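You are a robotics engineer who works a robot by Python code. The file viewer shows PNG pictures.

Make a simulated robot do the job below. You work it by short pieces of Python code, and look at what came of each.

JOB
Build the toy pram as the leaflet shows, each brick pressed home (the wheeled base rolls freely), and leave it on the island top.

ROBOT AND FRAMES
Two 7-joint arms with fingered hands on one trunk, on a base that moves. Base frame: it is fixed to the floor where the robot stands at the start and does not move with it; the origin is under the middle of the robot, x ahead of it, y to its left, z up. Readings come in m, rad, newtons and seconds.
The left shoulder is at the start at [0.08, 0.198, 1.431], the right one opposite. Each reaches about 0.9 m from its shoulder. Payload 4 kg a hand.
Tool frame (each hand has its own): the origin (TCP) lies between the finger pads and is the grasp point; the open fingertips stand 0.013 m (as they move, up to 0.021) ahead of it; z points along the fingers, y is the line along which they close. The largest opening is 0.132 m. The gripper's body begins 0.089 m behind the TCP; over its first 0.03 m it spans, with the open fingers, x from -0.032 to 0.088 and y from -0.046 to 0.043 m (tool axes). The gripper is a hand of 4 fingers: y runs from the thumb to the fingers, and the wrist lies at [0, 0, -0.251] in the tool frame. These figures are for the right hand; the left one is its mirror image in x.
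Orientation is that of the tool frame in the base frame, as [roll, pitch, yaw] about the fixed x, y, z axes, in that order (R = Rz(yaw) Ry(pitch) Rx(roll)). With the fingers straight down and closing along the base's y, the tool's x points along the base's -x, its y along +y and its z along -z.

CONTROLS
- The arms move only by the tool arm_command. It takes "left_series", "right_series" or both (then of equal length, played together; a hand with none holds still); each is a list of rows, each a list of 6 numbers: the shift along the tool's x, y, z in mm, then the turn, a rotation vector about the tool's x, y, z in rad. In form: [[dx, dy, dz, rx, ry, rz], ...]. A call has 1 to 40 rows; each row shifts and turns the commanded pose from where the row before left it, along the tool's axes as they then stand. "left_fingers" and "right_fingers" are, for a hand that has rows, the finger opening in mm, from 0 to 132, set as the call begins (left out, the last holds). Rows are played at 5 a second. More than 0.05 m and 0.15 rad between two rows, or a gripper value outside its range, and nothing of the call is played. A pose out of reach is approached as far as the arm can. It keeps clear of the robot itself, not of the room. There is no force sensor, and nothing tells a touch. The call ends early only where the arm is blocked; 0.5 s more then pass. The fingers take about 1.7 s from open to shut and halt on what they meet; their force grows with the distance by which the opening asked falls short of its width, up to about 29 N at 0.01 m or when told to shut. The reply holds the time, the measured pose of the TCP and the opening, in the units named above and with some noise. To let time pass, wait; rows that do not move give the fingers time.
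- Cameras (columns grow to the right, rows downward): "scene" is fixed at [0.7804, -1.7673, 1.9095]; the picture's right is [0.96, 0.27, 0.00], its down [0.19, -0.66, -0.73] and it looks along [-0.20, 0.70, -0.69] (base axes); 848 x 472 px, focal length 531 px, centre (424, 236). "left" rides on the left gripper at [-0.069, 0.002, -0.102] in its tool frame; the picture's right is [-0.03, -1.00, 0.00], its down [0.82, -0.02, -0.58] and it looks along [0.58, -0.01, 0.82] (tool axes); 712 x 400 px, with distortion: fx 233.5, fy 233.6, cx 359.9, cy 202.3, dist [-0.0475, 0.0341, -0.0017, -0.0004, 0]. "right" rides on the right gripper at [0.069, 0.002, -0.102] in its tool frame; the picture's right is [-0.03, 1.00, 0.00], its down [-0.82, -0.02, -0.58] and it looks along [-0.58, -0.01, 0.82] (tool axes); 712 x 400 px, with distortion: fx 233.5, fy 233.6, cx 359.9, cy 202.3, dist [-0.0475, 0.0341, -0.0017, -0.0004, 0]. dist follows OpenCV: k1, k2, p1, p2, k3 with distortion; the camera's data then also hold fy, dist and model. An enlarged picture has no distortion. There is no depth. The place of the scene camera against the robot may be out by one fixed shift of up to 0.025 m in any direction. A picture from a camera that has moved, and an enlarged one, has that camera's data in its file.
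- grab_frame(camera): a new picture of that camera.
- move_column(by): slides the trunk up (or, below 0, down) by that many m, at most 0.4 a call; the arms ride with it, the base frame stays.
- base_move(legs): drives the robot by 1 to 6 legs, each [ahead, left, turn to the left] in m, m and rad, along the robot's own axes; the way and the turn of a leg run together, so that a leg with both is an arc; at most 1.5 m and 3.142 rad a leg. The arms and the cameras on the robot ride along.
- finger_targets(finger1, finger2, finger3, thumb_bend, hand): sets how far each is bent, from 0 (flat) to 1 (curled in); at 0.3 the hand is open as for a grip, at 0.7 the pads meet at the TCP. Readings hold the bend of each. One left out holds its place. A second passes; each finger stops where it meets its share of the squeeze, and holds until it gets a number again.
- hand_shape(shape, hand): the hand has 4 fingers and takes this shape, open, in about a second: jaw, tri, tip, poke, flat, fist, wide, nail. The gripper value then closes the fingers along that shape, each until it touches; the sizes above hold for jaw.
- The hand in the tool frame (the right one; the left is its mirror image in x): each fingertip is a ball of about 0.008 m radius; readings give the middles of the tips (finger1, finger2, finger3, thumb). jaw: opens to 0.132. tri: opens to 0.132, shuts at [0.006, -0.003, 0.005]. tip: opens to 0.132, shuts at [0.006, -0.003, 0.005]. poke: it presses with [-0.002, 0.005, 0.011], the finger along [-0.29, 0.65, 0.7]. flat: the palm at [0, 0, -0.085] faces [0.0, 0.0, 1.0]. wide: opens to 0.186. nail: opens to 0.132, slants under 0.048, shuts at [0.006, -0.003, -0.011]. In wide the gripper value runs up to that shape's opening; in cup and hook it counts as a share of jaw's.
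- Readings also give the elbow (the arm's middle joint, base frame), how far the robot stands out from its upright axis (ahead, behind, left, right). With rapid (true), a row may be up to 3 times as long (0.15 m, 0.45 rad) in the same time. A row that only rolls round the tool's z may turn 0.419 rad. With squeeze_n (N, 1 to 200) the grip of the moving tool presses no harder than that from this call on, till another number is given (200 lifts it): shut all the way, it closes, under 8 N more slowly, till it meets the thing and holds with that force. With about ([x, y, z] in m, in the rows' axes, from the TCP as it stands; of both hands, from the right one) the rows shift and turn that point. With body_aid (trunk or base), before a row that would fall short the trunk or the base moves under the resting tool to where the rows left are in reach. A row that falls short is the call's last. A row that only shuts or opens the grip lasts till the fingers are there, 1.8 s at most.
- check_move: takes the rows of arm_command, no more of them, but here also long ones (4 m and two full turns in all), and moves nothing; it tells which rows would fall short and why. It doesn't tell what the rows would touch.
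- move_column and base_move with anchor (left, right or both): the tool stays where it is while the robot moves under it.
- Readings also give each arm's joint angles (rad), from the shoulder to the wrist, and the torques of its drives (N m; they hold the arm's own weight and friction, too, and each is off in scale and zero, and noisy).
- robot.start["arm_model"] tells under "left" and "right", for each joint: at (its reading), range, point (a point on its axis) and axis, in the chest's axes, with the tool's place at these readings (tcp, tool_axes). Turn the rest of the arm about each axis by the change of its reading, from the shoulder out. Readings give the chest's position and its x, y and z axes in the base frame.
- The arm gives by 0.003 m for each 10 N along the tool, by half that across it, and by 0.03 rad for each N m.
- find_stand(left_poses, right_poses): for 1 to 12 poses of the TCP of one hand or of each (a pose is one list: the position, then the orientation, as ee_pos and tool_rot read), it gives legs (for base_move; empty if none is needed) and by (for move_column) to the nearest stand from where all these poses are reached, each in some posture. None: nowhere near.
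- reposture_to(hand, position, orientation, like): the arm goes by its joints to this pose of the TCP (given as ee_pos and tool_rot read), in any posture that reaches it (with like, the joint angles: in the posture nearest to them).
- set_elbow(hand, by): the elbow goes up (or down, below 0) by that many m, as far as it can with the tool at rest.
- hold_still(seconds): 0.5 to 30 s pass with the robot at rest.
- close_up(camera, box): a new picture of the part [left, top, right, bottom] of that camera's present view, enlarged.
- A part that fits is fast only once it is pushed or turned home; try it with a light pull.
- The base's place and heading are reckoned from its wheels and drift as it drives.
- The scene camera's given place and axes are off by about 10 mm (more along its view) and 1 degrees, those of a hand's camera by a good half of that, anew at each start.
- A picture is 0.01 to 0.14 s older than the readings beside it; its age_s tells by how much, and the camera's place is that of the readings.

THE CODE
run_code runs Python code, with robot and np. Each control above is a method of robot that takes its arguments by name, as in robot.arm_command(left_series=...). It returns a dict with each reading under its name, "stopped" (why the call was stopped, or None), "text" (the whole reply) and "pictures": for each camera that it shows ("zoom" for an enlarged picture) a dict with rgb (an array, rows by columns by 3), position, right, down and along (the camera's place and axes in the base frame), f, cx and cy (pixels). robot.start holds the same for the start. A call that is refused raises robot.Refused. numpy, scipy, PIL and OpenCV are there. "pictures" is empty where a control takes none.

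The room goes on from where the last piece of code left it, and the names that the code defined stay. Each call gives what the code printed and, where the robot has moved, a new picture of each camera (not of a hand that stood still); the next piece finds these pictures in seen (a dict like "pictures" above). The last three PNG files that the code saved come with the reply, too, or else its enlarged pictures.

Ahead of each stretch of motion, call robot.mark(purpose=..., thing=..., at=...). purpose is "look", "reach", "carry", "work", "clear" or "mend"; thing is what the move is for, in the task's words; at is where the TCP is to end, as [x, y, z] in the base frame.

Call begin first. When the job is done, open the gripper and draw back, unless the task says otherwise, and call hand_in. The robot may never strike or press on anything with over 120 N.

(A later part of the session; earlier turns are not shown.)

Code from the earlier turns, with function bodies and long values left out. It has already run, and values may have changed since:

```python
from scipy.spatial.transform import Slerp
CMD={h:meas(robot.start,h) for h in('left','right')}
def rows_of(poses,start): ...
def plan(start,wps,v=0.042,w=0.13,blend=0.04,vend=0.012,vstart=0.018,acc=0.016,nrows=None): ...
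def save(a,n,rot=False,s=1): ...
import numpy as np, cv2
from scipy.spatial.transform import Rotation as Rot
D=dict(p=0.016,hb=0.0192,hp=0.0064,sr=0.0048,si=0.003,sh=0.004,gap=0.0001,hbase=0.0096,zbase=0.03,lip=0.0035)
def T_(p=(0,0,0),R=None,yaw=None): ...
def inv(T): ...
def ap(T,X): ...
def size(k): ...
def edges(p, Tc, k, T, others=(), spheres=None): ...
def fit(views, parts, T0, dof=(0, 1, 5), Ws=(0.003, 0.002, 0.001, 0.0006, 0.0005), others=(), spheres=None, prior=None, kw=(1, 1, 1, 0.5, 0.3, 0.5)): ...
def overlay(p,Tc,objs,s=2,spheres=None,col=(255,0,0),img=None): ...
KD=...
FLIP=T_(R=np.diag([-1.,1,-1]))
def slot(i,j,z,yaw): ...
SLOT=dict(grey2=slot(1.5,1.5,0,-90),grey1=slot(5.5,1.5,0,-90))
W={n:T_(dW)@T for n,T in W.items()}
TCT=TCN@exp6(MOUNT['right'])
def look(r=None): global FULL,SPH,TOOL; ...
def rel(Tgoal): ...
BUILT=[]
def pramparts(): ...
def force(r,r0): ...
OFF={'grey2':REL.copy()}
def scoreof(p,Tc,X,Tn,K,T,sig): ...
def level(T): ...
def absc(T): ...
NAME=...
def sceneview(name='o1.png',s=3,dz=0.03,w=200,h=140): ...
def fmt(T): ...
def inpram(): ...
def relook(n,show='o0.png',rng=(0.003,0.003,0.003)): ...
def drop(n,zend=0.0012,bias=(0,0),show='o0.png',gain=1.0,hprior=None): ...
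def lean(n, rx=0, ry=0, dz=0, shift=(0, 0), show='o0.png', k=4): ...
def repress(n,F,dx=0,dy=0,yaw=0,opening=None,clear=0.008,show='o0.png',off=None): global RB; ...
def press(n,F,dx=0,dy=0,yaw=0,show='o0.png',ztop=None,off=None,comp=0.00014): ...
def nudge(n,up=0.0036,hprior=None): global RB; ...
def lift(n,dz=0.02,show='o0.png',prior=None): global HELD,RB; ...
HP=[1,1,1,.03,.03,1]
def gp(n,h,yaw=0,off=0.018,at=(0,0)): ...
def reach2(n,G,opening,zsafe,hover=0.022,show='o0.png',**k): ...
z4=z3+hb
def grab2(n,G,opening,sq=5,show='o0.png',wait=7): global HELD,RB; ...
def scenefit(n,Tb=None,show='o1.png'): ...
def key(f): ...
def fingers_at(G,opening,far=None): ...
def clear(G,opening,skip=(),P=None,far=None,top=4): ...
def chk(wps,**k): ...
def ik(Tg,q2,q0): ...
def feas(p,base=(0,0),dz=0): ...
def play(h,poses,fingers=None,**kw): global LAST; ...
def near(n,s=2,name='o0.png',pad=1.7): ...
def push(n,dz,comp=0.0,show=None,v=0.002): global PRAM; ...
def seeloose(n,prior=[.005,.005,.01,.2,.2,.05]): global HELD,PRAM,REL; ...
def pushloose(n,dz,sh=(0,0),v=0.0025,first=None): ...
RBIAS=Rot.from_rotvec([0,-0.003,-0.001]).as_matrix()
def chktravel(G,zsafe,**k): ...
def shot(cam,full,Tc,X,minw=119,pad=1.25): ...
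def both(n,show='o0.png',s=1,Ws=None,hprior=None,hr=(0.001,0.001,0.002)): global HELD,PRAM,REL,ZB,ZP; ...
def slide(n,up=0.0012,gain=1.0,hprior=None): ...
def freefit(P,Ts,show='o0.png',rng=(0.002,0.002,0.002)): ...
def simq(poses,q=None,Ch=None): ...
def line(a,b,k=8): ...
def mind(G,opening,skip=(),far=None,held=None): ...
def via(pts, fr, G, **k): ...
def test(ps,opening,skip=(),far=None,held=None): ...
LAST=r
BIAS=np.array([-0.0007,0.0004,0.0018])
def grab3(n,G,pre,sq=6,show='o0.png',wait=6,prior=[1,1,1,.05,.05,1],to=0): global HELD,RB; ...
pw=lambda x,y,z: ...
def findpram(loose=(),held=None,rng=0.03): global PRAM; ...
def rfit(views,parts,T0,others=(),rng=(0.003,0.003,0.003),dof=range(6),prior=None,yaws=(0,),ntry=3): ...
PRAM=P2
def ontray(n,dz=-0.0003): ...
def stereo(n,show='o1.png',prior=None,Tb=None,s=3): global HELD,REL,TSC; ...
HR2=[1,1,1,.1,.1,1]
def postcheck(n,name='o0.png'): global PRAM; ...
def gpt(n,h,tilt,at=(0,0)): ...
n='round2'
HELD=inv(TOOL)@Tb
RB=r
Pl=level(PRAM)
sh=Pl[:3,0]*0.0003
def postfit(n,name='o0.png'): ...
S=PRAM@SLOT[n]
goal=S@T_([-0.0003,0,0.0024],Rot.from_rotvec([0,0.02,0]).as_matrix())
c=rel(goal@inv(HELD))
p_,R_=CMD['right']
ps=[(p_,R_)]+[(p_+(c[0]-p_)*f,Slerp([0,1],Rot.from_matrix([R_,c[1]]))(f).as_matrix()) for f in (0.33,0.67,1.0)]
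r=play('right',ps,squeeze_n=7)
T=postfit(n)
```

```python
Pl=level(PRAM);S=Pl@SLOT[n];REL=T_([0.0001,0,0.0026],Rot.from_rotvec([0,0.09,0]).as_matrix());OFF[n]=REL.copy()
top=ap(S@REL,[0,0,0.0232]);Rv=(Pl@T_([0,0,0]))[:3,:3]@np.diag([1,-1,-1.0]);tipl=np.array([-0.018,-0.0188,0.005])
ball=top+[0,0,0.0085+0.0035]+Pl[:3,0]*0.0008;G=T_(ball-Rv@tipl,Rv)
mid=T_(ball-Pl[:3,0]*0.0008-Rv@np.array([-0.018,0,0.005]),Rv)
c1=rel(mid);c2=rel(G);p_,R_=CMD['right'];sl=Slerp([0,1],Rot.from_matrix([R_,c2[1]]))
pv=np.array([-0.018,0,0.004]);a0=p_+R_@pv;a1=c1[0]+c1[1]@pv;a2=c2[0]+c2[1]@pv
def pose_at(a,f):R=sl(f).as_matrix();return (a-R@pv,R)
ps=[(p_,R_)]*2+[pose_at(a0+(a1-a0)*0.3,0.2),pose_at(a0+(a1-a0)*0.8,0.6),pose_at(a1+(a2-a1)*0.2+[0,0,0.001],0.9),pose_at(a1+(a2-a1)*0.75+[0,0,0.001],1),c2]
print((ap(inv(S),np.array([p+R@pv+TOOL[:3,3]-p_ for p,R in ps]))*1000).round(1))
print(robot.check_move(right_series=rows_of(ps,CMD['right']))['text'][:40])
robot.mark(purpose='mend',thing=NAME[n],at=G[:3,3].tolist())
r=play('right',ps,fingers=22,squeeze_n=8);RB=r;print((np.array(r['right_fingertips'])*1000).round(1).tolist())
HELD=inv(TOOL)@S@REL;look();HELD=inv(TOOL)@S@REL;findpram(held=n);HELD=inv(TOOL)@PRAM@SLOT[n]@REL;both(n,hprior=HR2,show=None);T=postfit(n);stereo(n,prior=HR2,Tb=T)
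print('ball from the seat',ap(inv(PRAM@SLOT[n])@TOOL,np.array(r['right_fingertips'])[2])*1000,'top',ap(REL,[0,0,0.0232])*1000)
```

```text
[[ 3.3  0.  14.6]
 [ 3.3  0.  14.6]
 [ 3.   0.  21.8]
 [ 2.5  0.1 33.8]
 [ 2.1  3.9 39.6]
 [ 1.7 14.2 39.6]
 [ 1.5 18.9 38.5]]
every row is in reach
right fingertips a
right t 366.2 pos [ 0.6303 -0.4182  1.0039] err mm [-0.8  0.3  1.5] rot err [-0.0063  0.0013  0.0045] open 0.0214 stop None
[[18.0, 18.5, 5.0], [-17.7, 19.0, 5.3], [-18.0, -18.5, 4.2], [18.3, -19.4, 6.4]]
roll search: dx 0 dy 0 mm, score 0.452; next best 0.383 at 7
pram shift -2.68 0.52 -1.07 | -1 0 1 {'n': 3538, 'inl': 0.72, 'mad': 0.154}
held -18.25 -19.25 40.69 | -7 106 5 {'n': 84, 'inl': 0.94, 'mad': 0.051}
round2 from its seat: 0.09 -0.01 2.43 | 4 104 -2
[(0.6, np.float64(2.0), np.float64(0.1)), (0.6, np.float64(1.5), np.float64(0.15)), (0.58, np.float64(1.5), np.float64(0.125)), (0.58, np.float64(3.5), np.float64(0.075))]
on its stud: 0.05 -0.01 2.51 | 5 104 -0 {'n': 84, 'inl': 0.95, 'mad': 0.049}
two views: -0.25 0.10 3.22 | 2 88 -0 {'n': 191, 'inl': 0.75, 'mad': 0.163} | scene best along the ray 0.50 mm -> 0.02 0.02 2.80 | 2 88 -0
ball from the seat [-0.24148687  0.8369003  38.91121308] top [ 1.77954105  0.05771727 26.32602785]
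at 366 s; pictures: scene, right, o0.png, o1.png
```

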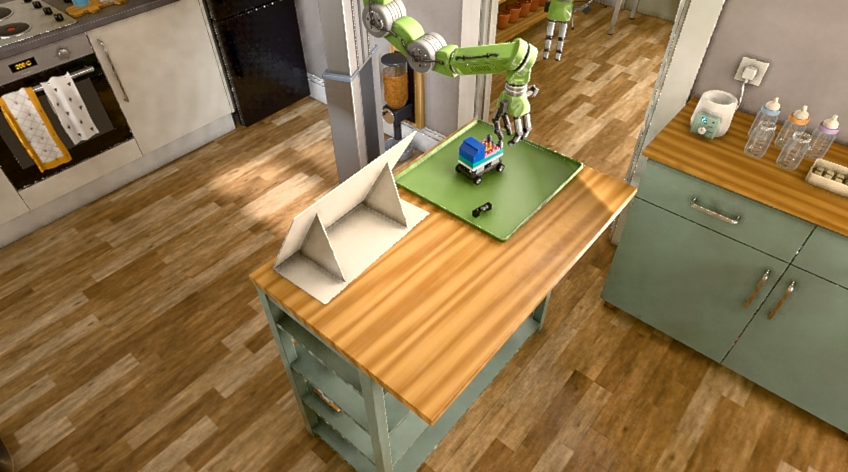

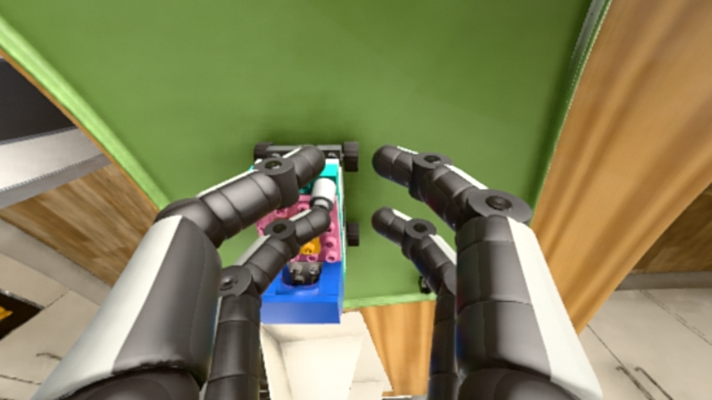

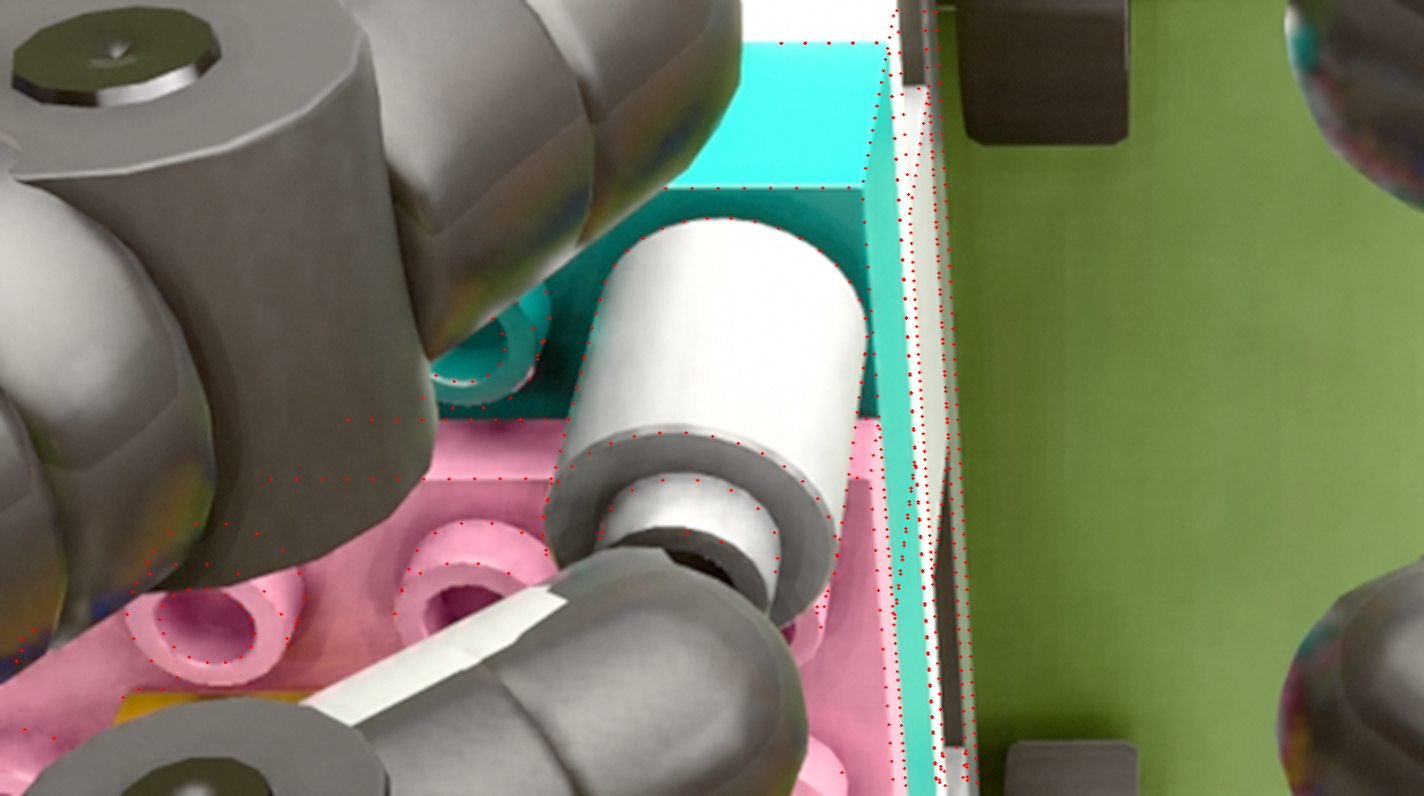

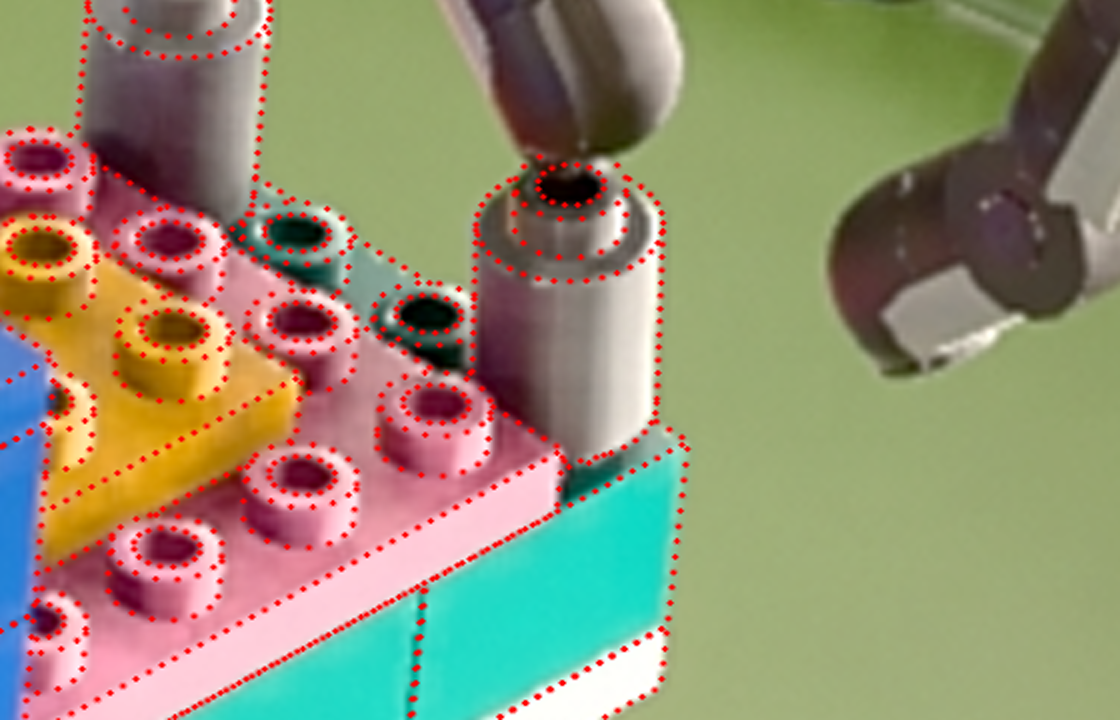

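```python
S=level(PRAM)@SLOT[n];p_,R_=CMD['right'];sh=S[:3,1]*0.0011+S[:3,0]*0.0002
robot.mark(purpose='work',thing=NAME[n],at=(TOOL[:3,3]+sh-[0,0,0.0072]).tolist())
ps=[(p_+sh-[0,0,d],R_) for d in (0.0025,0.0048,0.0068,0.0088,0.0106)]
r=play('right',ps);print('force',force(r,RB),(np.array(r['right_fingertips'])*1000).round(1).tolist())
REL=T_([0,0,0.0005]);look();HELD=inv(TOOL)@S@REL;findpram(held=n);HELD=inv(TOOL)@PRAM@SLOT[n]@REL;both(n,hprior=HR2,show=None);T=postfit(n);stereo(n,prior=HR2,Tb=T)
print('ball from the seat',ap(inv(PRAM@SLOT[n])@TOOL,np.array(r['right_fingertips'])[2])*1000,'top',ap(REL,[0,0,0.0232])*1000)
```

```text
right t 367.6 pos [ 0.6325 -0.4191  0.9982] err mm [0.6 0.1 6.4] rot err [-0.0072  0.0018  0.0045] open 0.0219 stop None
force 7.9 [[18.0, 18.5, 5.0], [-17.7, 19.0, 5.3], [-18.1, -16.4, 4.8], [18.3, -19.4, 6.4]]
roll search: dx -3 dy 0 mm, score 0.435; next best 0.381 at 5
pram shift 1.44 -0.05 0.98 | 1 -2 1 {'n': 3424, 'inl': 0.73, 'mad': 0.134}
held -20.69 -20.84 35.58 | 135 13 3 {'n': 60, 'inl': 0.95, 'mad': 0.047}
round2 from its seat: -0.07 -0.04 1.07 | -137 7 -1
[(0.29, np.float64(0.5), np.float64(0.075)), (0.29, np.float64(0.0), np.float64(0.15)), (0.28, np.float64(0.5), np.float64(0.05)), (0.27, np.float64(0.0), np.float64(0.025))]
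on its stud: -0.01 0.15 0.38 | -2 67 0 {'n': 52, 'inl': 0.75, 'mad': 0.087}
two views: -0.46 0.29 1.08 | -10 89 0 {'n': 136, 'inl': 0.52, 'mad': 0.144} | scene best along the ray -0.25 mm -> -0.61 0.33 1.28 | -10 89 0
ball from the seat [-2.84920923  4.44277635 31.83081049] top [ 1.58727903  0.5158547  24.18975993]
at 368 s; pictures: scene, right, o0.png, o1.png
```

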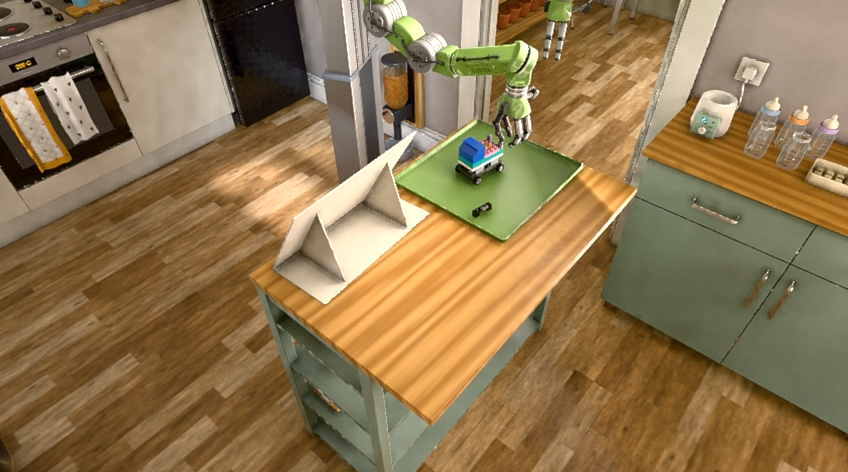

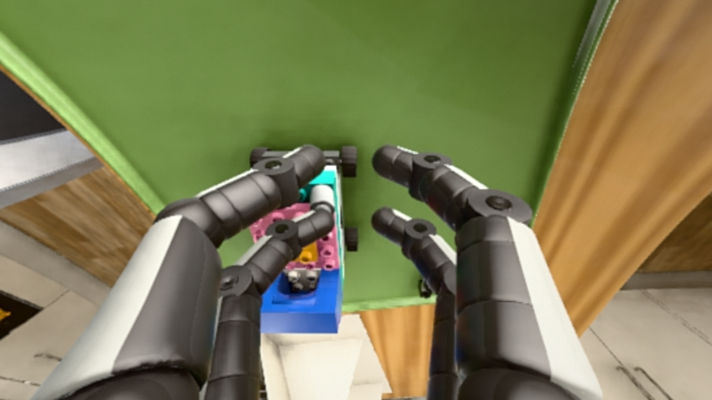

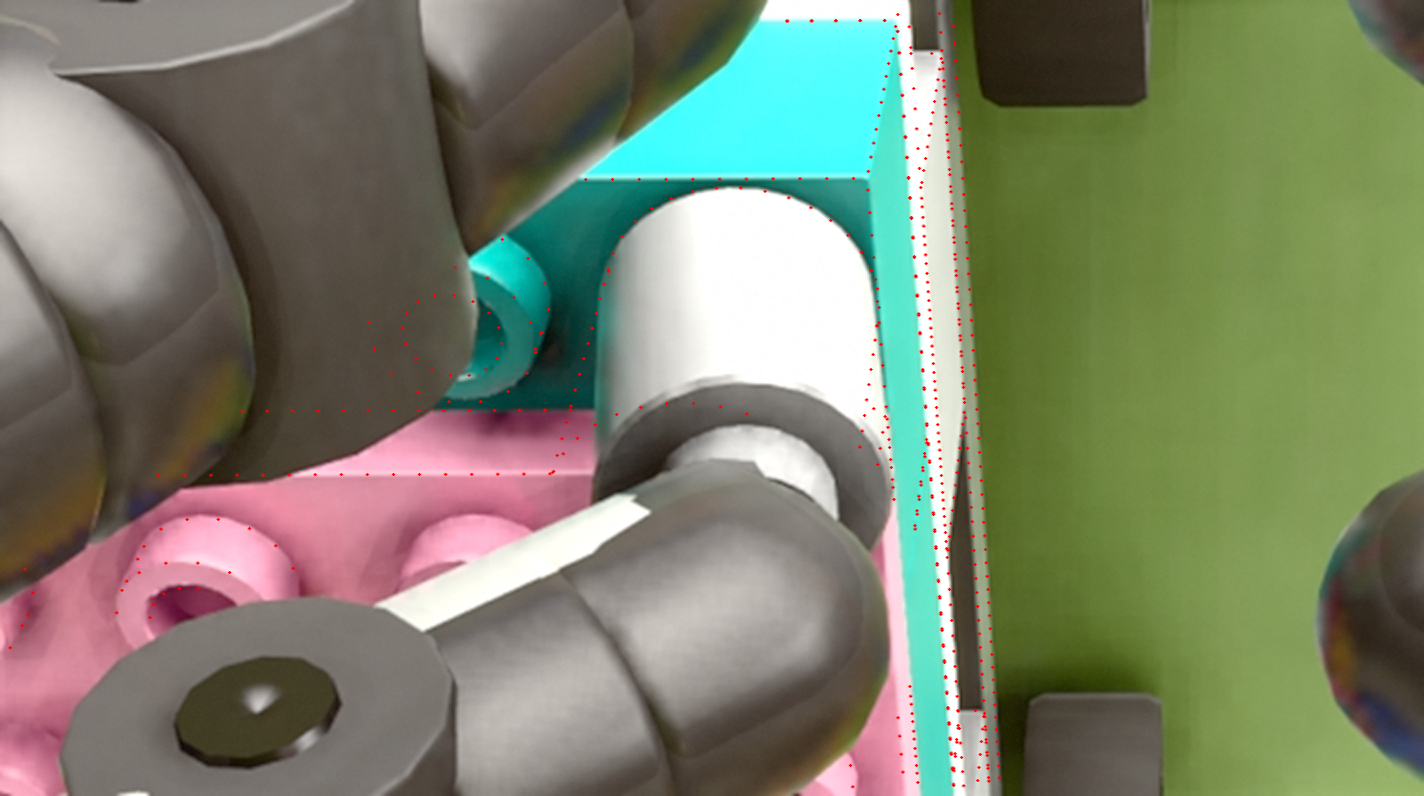

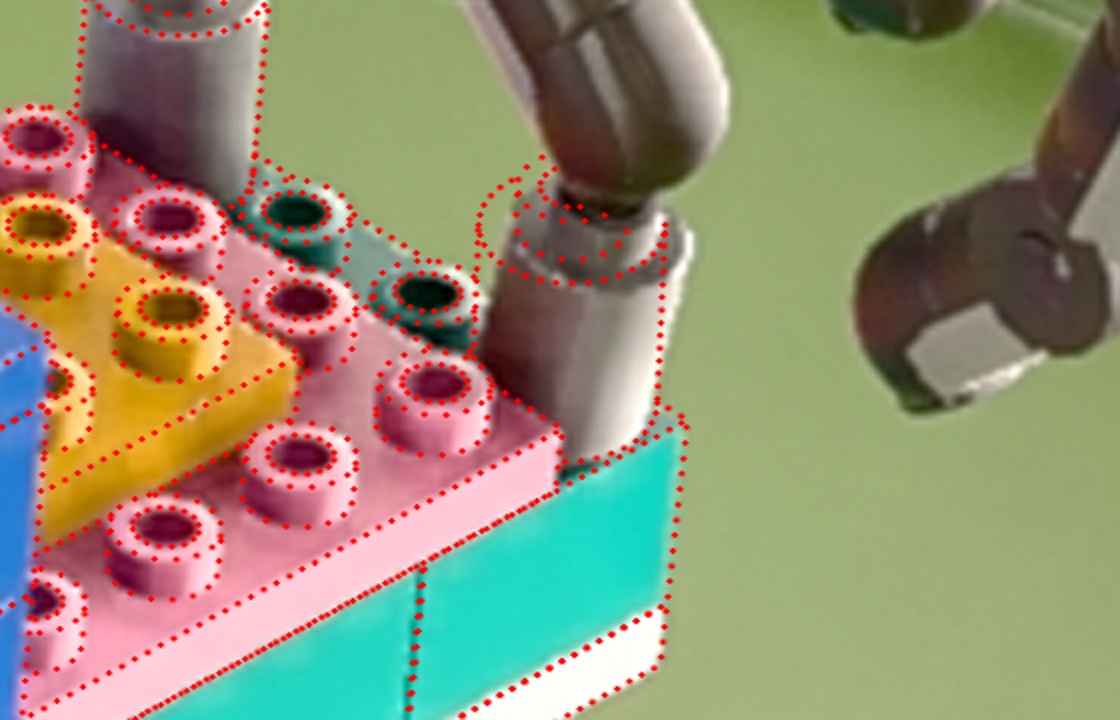

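```python
S=level(PRAM)@SLOT[n];p_,R_=CMD['right'];sh=-S[:3,1]*0.0034
robot.mark(purpose='work',thing=NAME[n],at=(TOOL[:3,3]+sh-[0,0,0.001]).tolist())
r=play('right',[(p_+sh*f-[0,0,0.0003*f],R_) for f in (0.35,0.7,1.0)]);print('force',force(r,RB),(np.array(r['right_fingertips'])*1000).round(1).tolist())
REL=T_([0,0,0.0002]);look();HELD=inv(TOOL)@S@REL;findpram(held=n);HELD=inv(TOOL)@PRAM@SLOT[n]@REL;both(n,hprior=HR2,show=None);T=postcheck(n);stereo(n,prior=HR2,Tb=T)
print('ball from the seat',ap(inv(PRAM@SLOT[n])@TOOL,np.array(r['right_fingertips'])[2])*1000,'top',ap(REL,[0,0,0.0232])*1000)
```

```text
right t 368.8 pos [ 0.63   -0.4168  0.9999] err mm [1.  0.5 8.4] rot err [-0.0088  0.0029  0.0045] open 0.0209 stop None
force 10.5 [[18.0, 18.5, 5.0], [-17.7, 19.0, 5.3], [-17.7, -17.2, 5.0], [18.3, -19.4, 6.4]]
roll search: dx 0 dy 0 mm, score 0.450; next best 0.372 at -10
pram shift 0.07 0.40 0.59 | 1 -1 -0 {'n': 3620, 'inl': 0.74, 'mad': 0.139}
held -20.85 -18.34 36.83 | 1 5 4 {'n': 43, 'inl': 1.0, 'mad': 0.036}
round2 from its seat: 0.32 -0.07 0.23 | -2 -3 0
POOR FIT
on its stud: 0.00 0.01 -0.09 | 5 16 0 {'n': 64, 'inl': 0.98, 'mad': 0.028} {'n': 2420, 'inl': 0.65, 'mad': 0.165}
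two views: -0.20 0.10 0.31 | 7 11 -0 {'n': 154, 'inl': 0.79, 'mad': 0.118} | scene best along the ray 0.50 mm -> 0.08 0.02 -0.09 | 7 11 -0
ball from the seat [-3.08010325  1.06752041 31.98969712] top [ 0.05328492 -0.05832187 23.50839381]
at 369 s; pictures: scene, o0.png, o1.png
```

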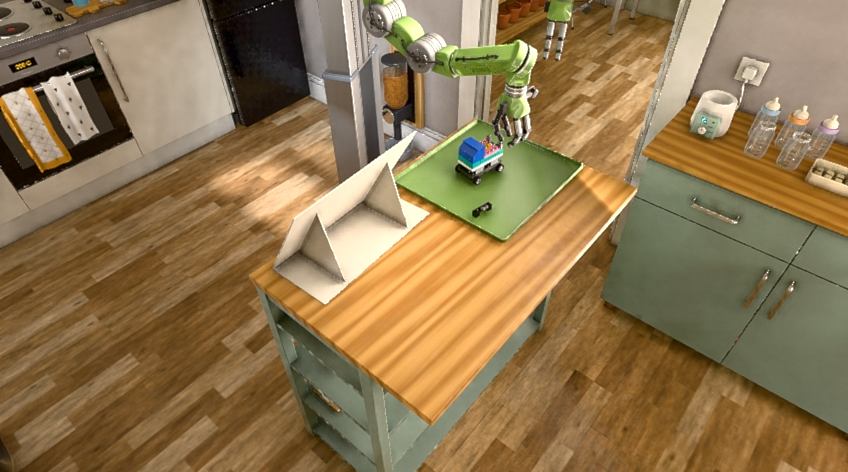

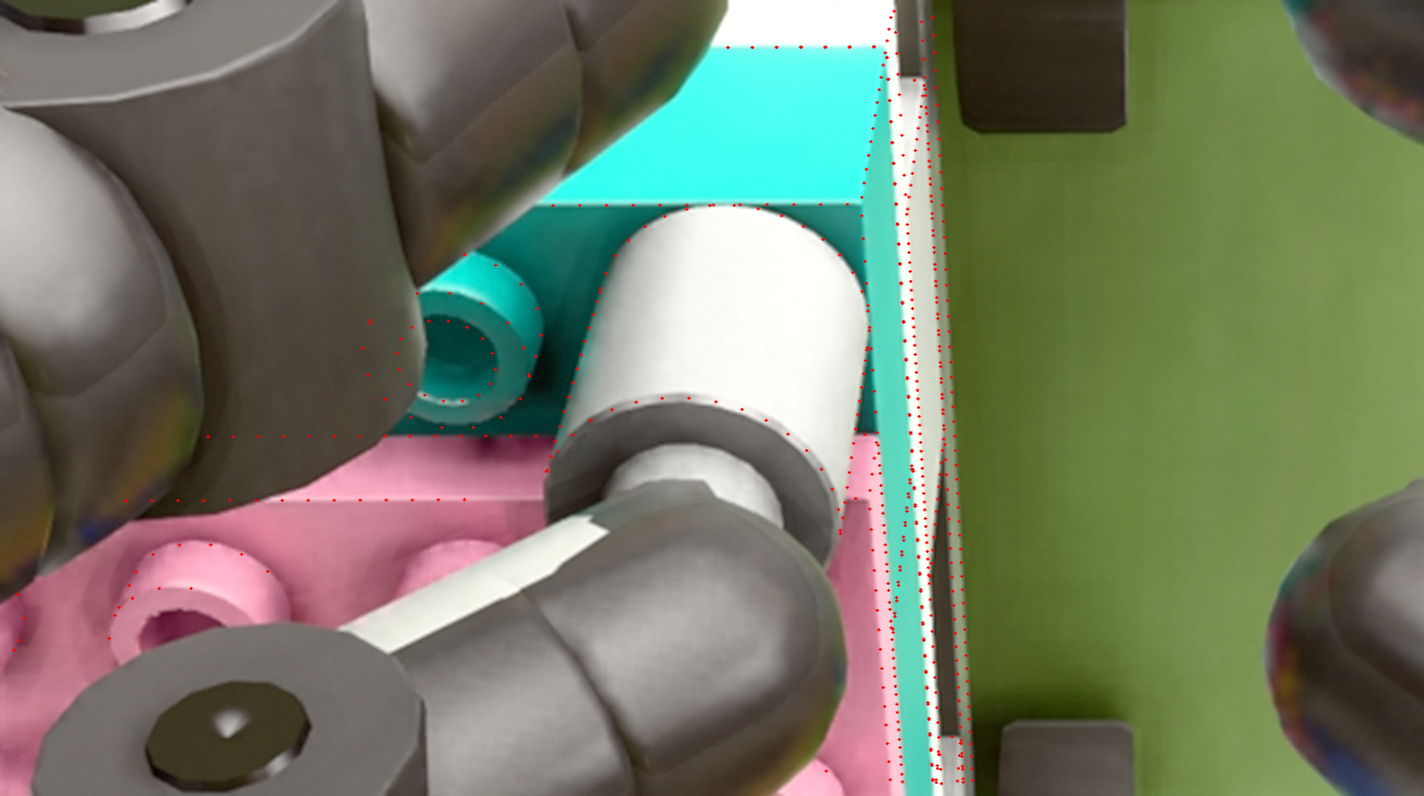

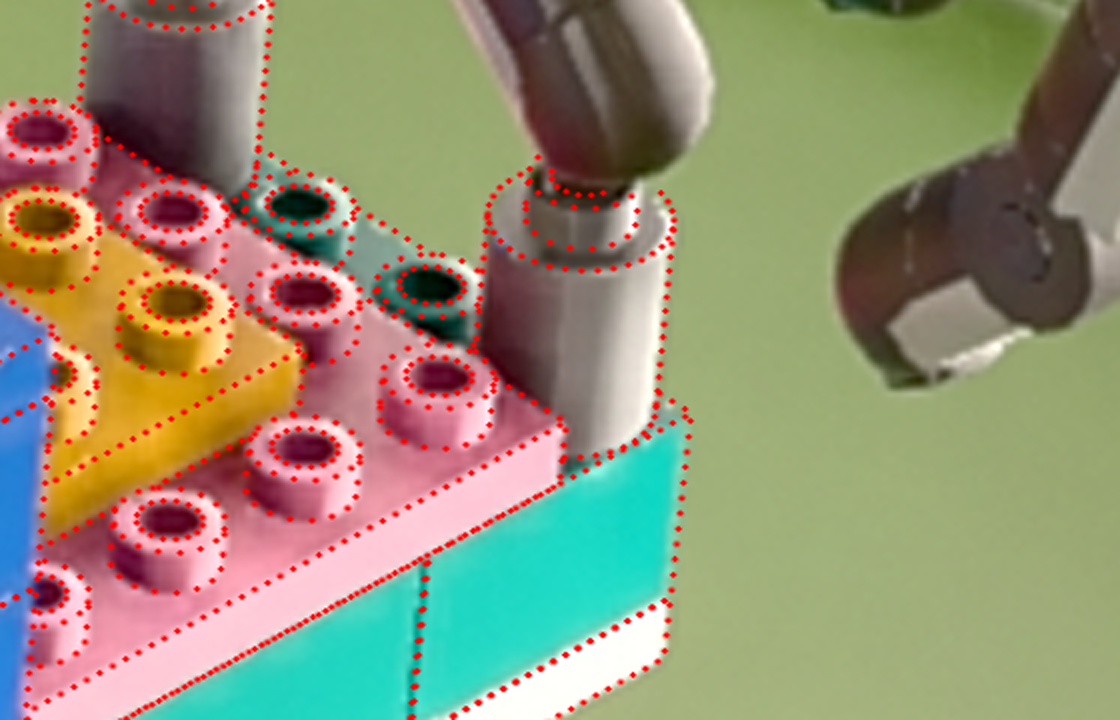

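```python
OFF.pop('round2',None);BUILT.append('round2');W['base']=level(PRAM)@T_([0,0,-D['hbase']])
n='karch';print(KD[n],size(KD[n]),fmt(W[n]),NAME[n]);Pl=level(PRAM)
print([ (j['range']) for j in robot.start['arm_model']['right']['joints']] if 'joints' in robot.start['arm_model']['right'] else robot.start['arm_model']['right'])
print(np.round(LAST['right_joint angles'],2))
eul=lambda T:Rot.from_matrix(T[:3,:3]).as_euler('xyz',degrees=True).round(0)
for nm,G0 in (('cross',gp(n,0.0155,0,0)),('cross180',gp(n,0.0155,np.pi,0)),('len+',gp(n,0.0293,np.pi/2,-0.018)),('len-',gp(n,0.0293,-np.pi/2,-0.018))):
    H=inv(G0)@W[n];print(nm,G0[:3,3].round(3),eul(G0))
    for y in(90,-90):
        G1=Pl@slot(7,1.5,z4,y)@inv(H);print('   place',y,G1[:3,3].round(3),eul(G1))
```

```text
arch (0.06372, 0.01572, 0.0192) 602.86 -643.13 885.78 | 0 0 958 black arch (handle)
{'at': [0.77772, -0.69447, 0.8971, 1.79856, 2.02284, 2.66599, -0.32603], 'range': [[-1.8675, 1.8675], [-1.15192, 2.16421], [-0.45379, 1.65806], [0.03491, 2.56563], [-2.86234, 2.86234], [-2.86234, 2.86234], [-3.00197, 3.00197]], 'point': [[0.0769, -0.1961, 0.1005], [0.0771, -0.1962, 0.0005], [0.0008, -0.1209, -0.1288], [0.0504, -0.1695, -0.2859], [0.1243, -0.2423, -0.2777], [0.2585, -0.3746, -0.1907], [0.2587, -0.3746, -0.2607]], 'axis': [[0.002, -0.0009, -1.0], [-0.7016, -0.7125, -0.0007], [-0.7016, -0.7125, -0.0007], [-0.7016, -0.7125, -0.0007], [0.6467, -0.6372, 0.4192], [0.8219, -0.2779, -0.4973], [0.0032, -0.001, -1.0]], 'slides': [False, False, False, False, False, False, False], 'tcp': [0.2593, -0.3748, -0.4421], 'tool_axes': [[-1.0, 0.0, -0.0032], [0.0, 1.0, -0.001], [0.0032, -0.001, -1.0]]}
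[0.3  0.14 0.76 1.   2.21 2.43 2.49]
cross [ 0.603 -0.643  0.906] [-180.    0. -125.]
   place 90 [ 0.583 -0.411  1.002] [180.   0. -34.]
   place -90 [ 0.583 -0.411  1.002] [180.   0. 146.]
cross180 [ 0.603 -0.643  0.906] [180.   0.  55.]
   place 90 [ 0.583 -0.411  1.002] [180.   0. 146.]
   place -90 [ 0.583 -0.411  1.002] [180.   0. -34.]
len+ [ 0.618 -0.653  0.92 ] [180.   0. -35.]
   place 90 [ 0.593 -0.396  1.016] [180.   0.  56.]
   place -90 [ 0.573 -0.426  1.016] [ 180.    0. -124.]
len- [ 0.588 -0.633  0.92 ] [180.   0. 145.]
   place 90 [ 0.573 -0.426  1.016] [ 180.    0. -124.]
   place -90 [ 0.593 -0.396  1.016] [180.   0.  56.]
at 369 s; pictures: none, as the robot has not moved
```

```python
n='karch';SLOT[n]=slot(7,1.5,z4,90)
Gk=gp(n,0.0155,np.pi,0);Gh=T_([0,0,0.024])@Gk;Pl=level(PRAM);p_,R_=CMD['right']
pre=[(p_+[0,0,0.004]-Pl[:3,1]*0.0007,R_),(p_+[0,0,0.010]-Pl[:3,1]*0.0012,R_)]
c=absc(Gh);a=pre[-1][0]
ps=pre+plan(pre[-1],[(a+[0,0,0.014]-Pl[:3,1]*0.012,R_),(c[0]+[0,0,0.035],c[1]),c],blend=[0.012,0.03],vstart=0.012,vend=0.008)
test(ps,26,skip=[]);print(simq(ps)[:,1].round(2));print((ap(inv(Pl),np.array([p for p,R in ps]))*1000).round(0).tolist())
```

```text
[(-3, 'round2'), (3, 'round2'), (15, 'round2'), (16, 'round2'), (4, 'tile'), (11, 'tile'), (26, 'tile'), (46, 'karch'), (26, 'karch'), (12, 'karch')]
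10 rows: every row is in reach

[0.15 0.15 0.2  0.24 0.29 0.37 0.46 0.59 0.69 0.72]
[[76.0, -42.0, 78.0], [76.0, -43.0, 84.0], [71.0, -56.0, 96.0], [39.0, -71.0, 88.0], [2.0, -88.0, 79.0], [-35.0, -105.0, 69.0], [-72.0, -122.0, 60.0], [-109.0, -138.0, 49.0], [-127.0, -146.0, 27.0], [-127.0, -146.0, 11.0]]
at 369 s; pictures: scene
```

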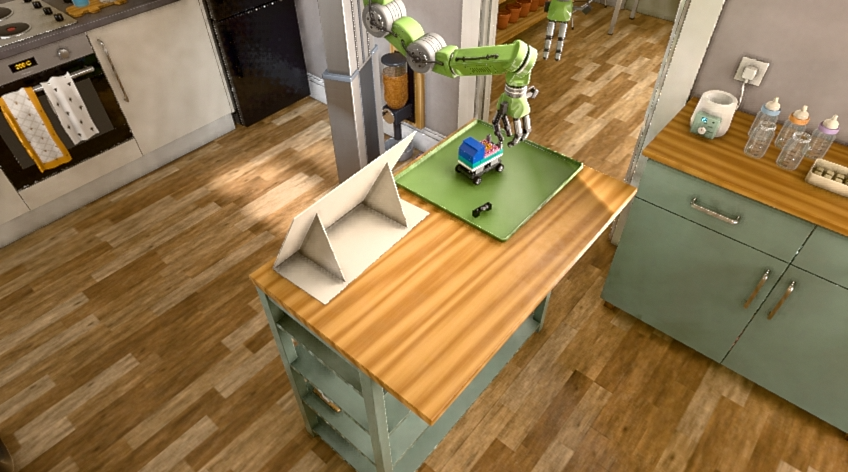

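```python
ps=pre+plan(pre[-1],[(a+[0,0,0.014]-Pl[:3,1]*0.012,R_),(pw(15,-112,Pl[2,3]+0.088),R_),(c[0]+[0,0,0.035],c[1]),c],blend=[0.012,0.04,0.03],vstart=0.012,vend=0.008)
ds=[mind(T_(p+BIAS,RBIAS@R),22) for p,R in ps];print(ds)
if test(ps,22) and min(d for d,m in ds[2:])>=10:
    robot.mark(purpose='reach',thing=NAME[n],at=Gk[:3,3].tolist())
    r=play('right',ps);look();relook(n,rng=(0.006,0.006,0.003));sceneview()
```

```text
[(-3, 'round2'), (3, 'round2'), (15, 'round2'), (25, 'round2'), (27, 'tile'), (28, 'tile'), (33, 'tile'), (40, 'slope'), (44, 'karch'), (23, 'karch'), (11, 'karch')]
[(-3, 'round2'), (3, 'round2'), (15, 'round2'), (25, 'round2'), (27, 'tile'), (28, 'tile'), (33, 'tile'), (40, 'slope'), (44, 'karch'), (23, 'karch'), (11, 'karch')]
11 rows: every row is in reach

right t 372.3 pos [ 0.6029 -0.6445  0.931 ] err mm [-0.7 -1.   2.5] rot err [-0.0038  0.0004 -0.0023] open 0.0211 stop None
karch shift -1.79 1.50 -1.31 | 0 0 -8 {'n': 328, 'inl': 0.86, 'mad': 0.096} in tool [-0.8 -1.4 46.3]
at 372 s; pictures: scene, right, o0.png, o1.png
```

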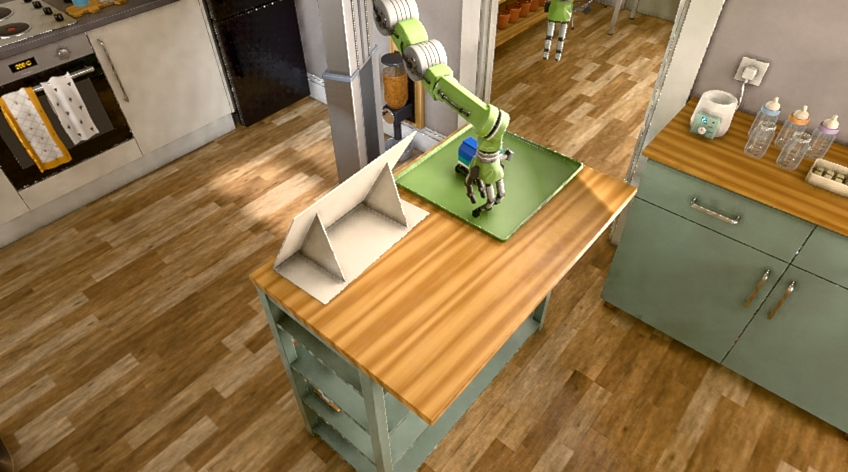

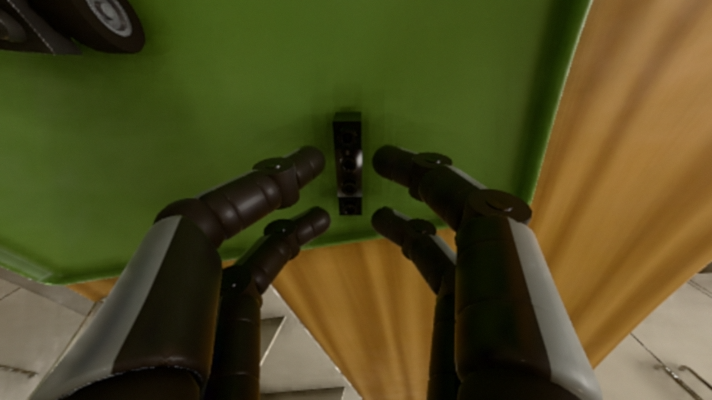

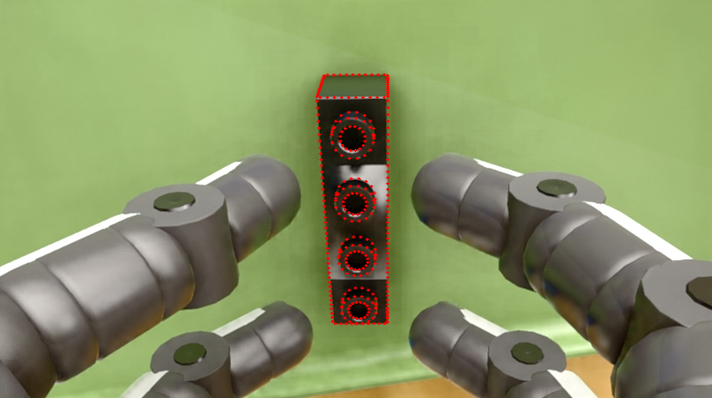

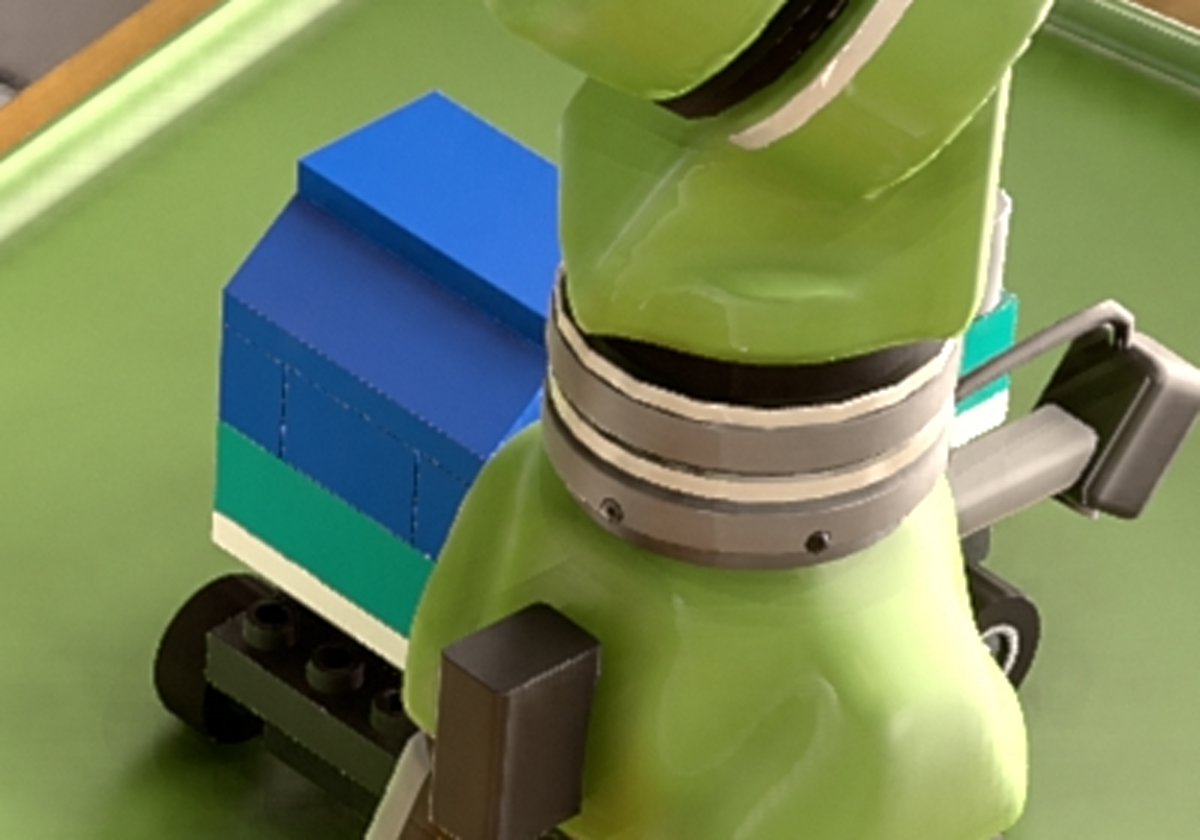

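```python
ontray(n);G=gp(n,0.0150,np.pi,0,at=(0,0));print((inv(TOOL)@G)[:3,3]*1000)
robot.mark(purpose='reach',thing=NAME[n],at=G[:3,3].tolist())
grab3(n,G,26,sq=10,wait=4,to=8,prior=[1,1,1,.03,.03,1])
```

```text
[-0.39171911 -1.3452747  25.3215388 ]
right t 373.4 pos [ 0.602  -0.642   0.9078] err mm [-0.2  1.1  4.6] rot err [-0.0018  0.0049  0.0011] open 0.0246 stop None
tips [[18.0, 20.4, 4.6], [-17.3, 20.8, 5.5], [-17.5, -21.5, 5.9], [18.0, -21.3, 6.1]]
right t 375.0 pos [ 0.6019 -0.6421  0.9078] err mm [-0.3  1.   4.6] rot err [-0.0029  0.0032  0.0011] open 0.0127 stop None
force -0.3 tips [[17.8, 13.6, 4.5], [-17.5, 14.8, 4.5], [-18.0, -11.8, 5.0], [18.3, -12.9, 5.1]]
held -1.29 0.59 19.88 | 16 19 -3140 {'n': 302, 'inl': 0.9, 'mad': 0.103}
at 375 s; pictures: scene, right, o0.png
```

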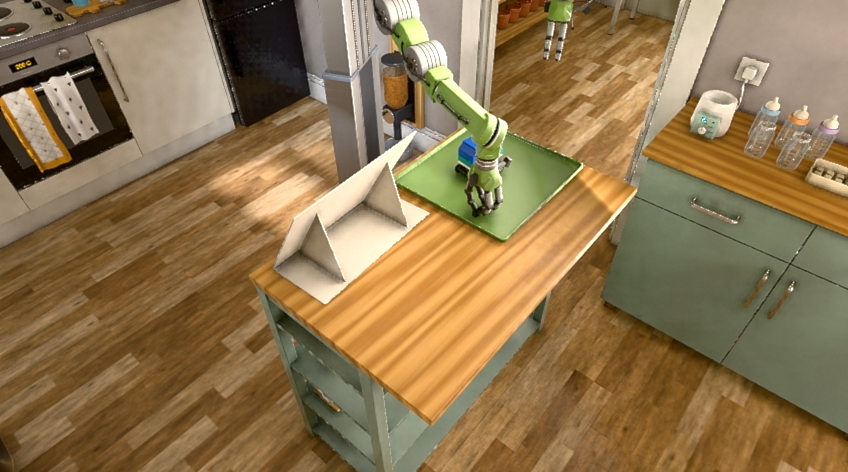

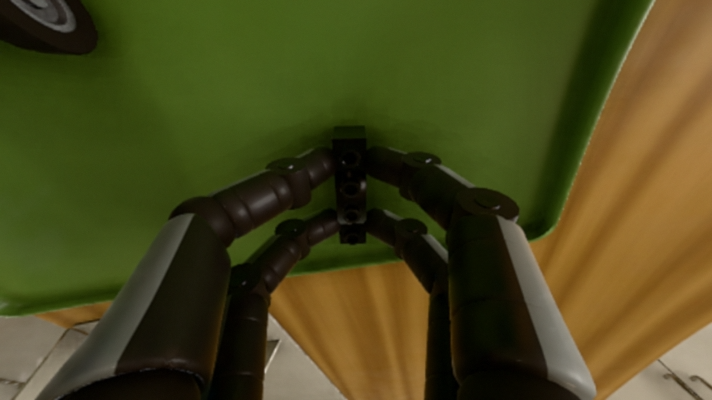

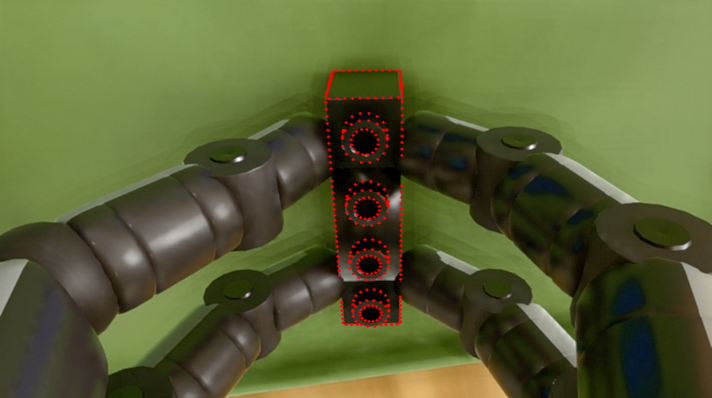

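```python
ok=lift(n,0.018,prior=[1,1,1,.03,.03,1])
Pl=level(PRAM);G=Pl@SLOT[n]@T_([0,0,0.012])@inv(HELD);print(G[:3,3],eul(G),ap(inv(Pl),G[:3,3])*1000)
ps=via([pw(-115,-143,Pl[2,3]+0.06),pw(40,-90,Pl[2,3]+0.122),pw(56,0,Pl[2,3]+0.122)],[0.08,0.72,1.0],G,blend=[0.04,0.05,0.02])
test(ps,13,skip=[n],held=n);q=simq(ps);print(q[:,1].round(2),q[-1].round(2));print((ap(inv(Pl),np.array([p for p,R in ps]))*1000).round(0).tolist())
```

```text
right t 376.0 pos [ 0.6014 -0.6429  0.9248] err mm [-0.8  0.2  3.6] rot err [-0.0028  0.0017  0.0001] open 0.0127 stop None
tips [[17.8, 13.6, 4.5], [-17.5, 14.8, 4.5], [-18.6, -13.3, 4.8], [18.3, -12.9, 5.1]]
POOR FIT
held True scores 0.46 / on the tray 0.06
held -2.40 0.26 20.79 | -46 -40 3140 {'n': 302, 'inl': 0.86, 'mad': 0.101}
[ 0.58144205 -0.41038844  1.01457859] [179.  -2. 146.] [55.20541578  1.79286652 96.83840435]
[(63, 'b13b'), (54, 'slope'), (48, 'slope'), (40, 'slope'), (36, 'slope'), (34, 'tile'), (35, 'tile'), (35, 'tile'), (38, 'tile'), (37, 'round2'), (32, 'round2'), (33, 'round2'), (33, 'round2'), (24, 'round1'), (8, 'round1')]
15 rows: every row is in reach

[ 0.67  0.6   0.55  0.5   0.46  0.41  0.38  0.35  0.31  0.26  0.16  0.04
 -0.08 -0.15 -0.15] [ 0.34 -0.15  1.13  0.9   2.22  2.46  0.87]
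[[-123.0, -144.0, 23.0], [-109.0, -141.0, 54.0], [-95.0, -137.0, 65.0], [-77.0, -131.0, 73.0], [-58.0, -124.0, 81.0], [-38.0, -118.0, 89.0], [-19.0, -111.0, 97.0], [0.0, -104.0, 104.0], [17.0, -95.0, 111.0], [30.0, -84.0, 116.0], [43.0, -65.0, 119.0], [49.0, -41.0, 120.0], [53.0, -15.0, 120.0], [56.0, -0.0, 111.0], [55.0, 1.0, 95.0]]
at 376 s; pictures: scene, right, o0.png
```

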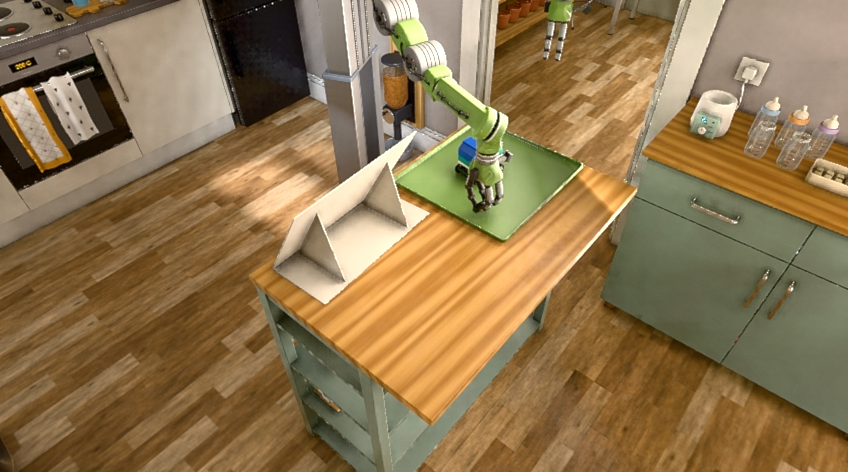

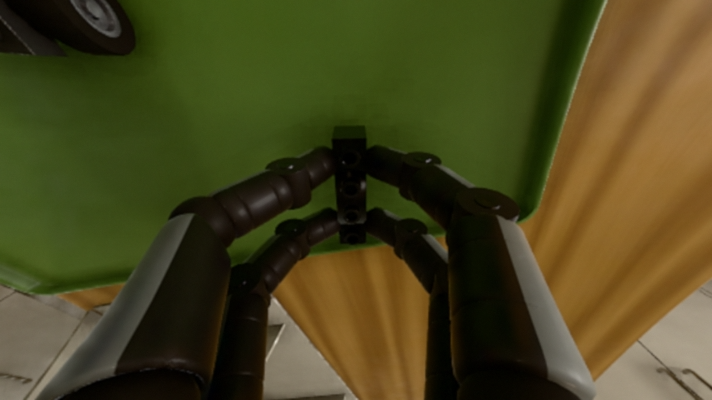

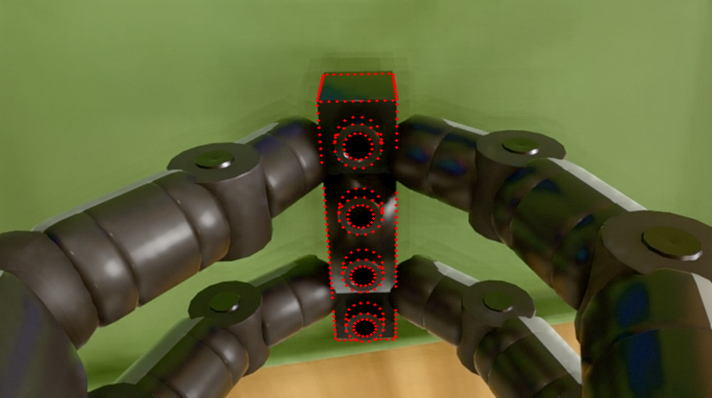

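```python
robot.mark(purpose='carry',thing=NAME[n],at=(Pl@SLOT[n]@inv(HELD))[:3,3].tolist())
r=play('right',ps);RB=r;print((np.array(r['right_fingertips'])*1000).round(1).tolist())
del W[n];look();findpram(held=n);both(n,hprior=HP,s=2);stereo(n,prior=HP)
```

```text
right t 379.5 pos [ 0.5813 -0.4097  1.0156] err mm [-0.8  1.1  2.8] rot err [-0.003  -0.0003 -0.0004] open 0.0124 stop None
[[17.8, 13.6, 4.5], [-17.5, 14.8, 4.5], [-18.2, -12.5, 5.0], [18.3, -12.9, 5.1]]
roll search: dx -1 dy 0 mm, score 0.409; next best 0.288 at 5
pram shift -0.23 -0.79 0.47 | 0 -1 0 {'n': 3226, 'inl': 0.89, 'mad': 0.095}
held -1.59 0.39 20.16 | -24 -31 3139 {'n': 304, 'inl': 0.85, 'mad': 0.082}
karch from its seat: 1.95 -1.27 13.82 | -1 -14 3
two views: 2.27 -1.30 14.19 | -3 -21 3 {'n': 482, 'inl': 0.68, 'mad': 0.142} | scene best along the ray 0.25 mm -> 2.15 -1.30 13.97 | -3 -21 3
at 379 s; pictures: scene, right, o0.png, o1.png
```

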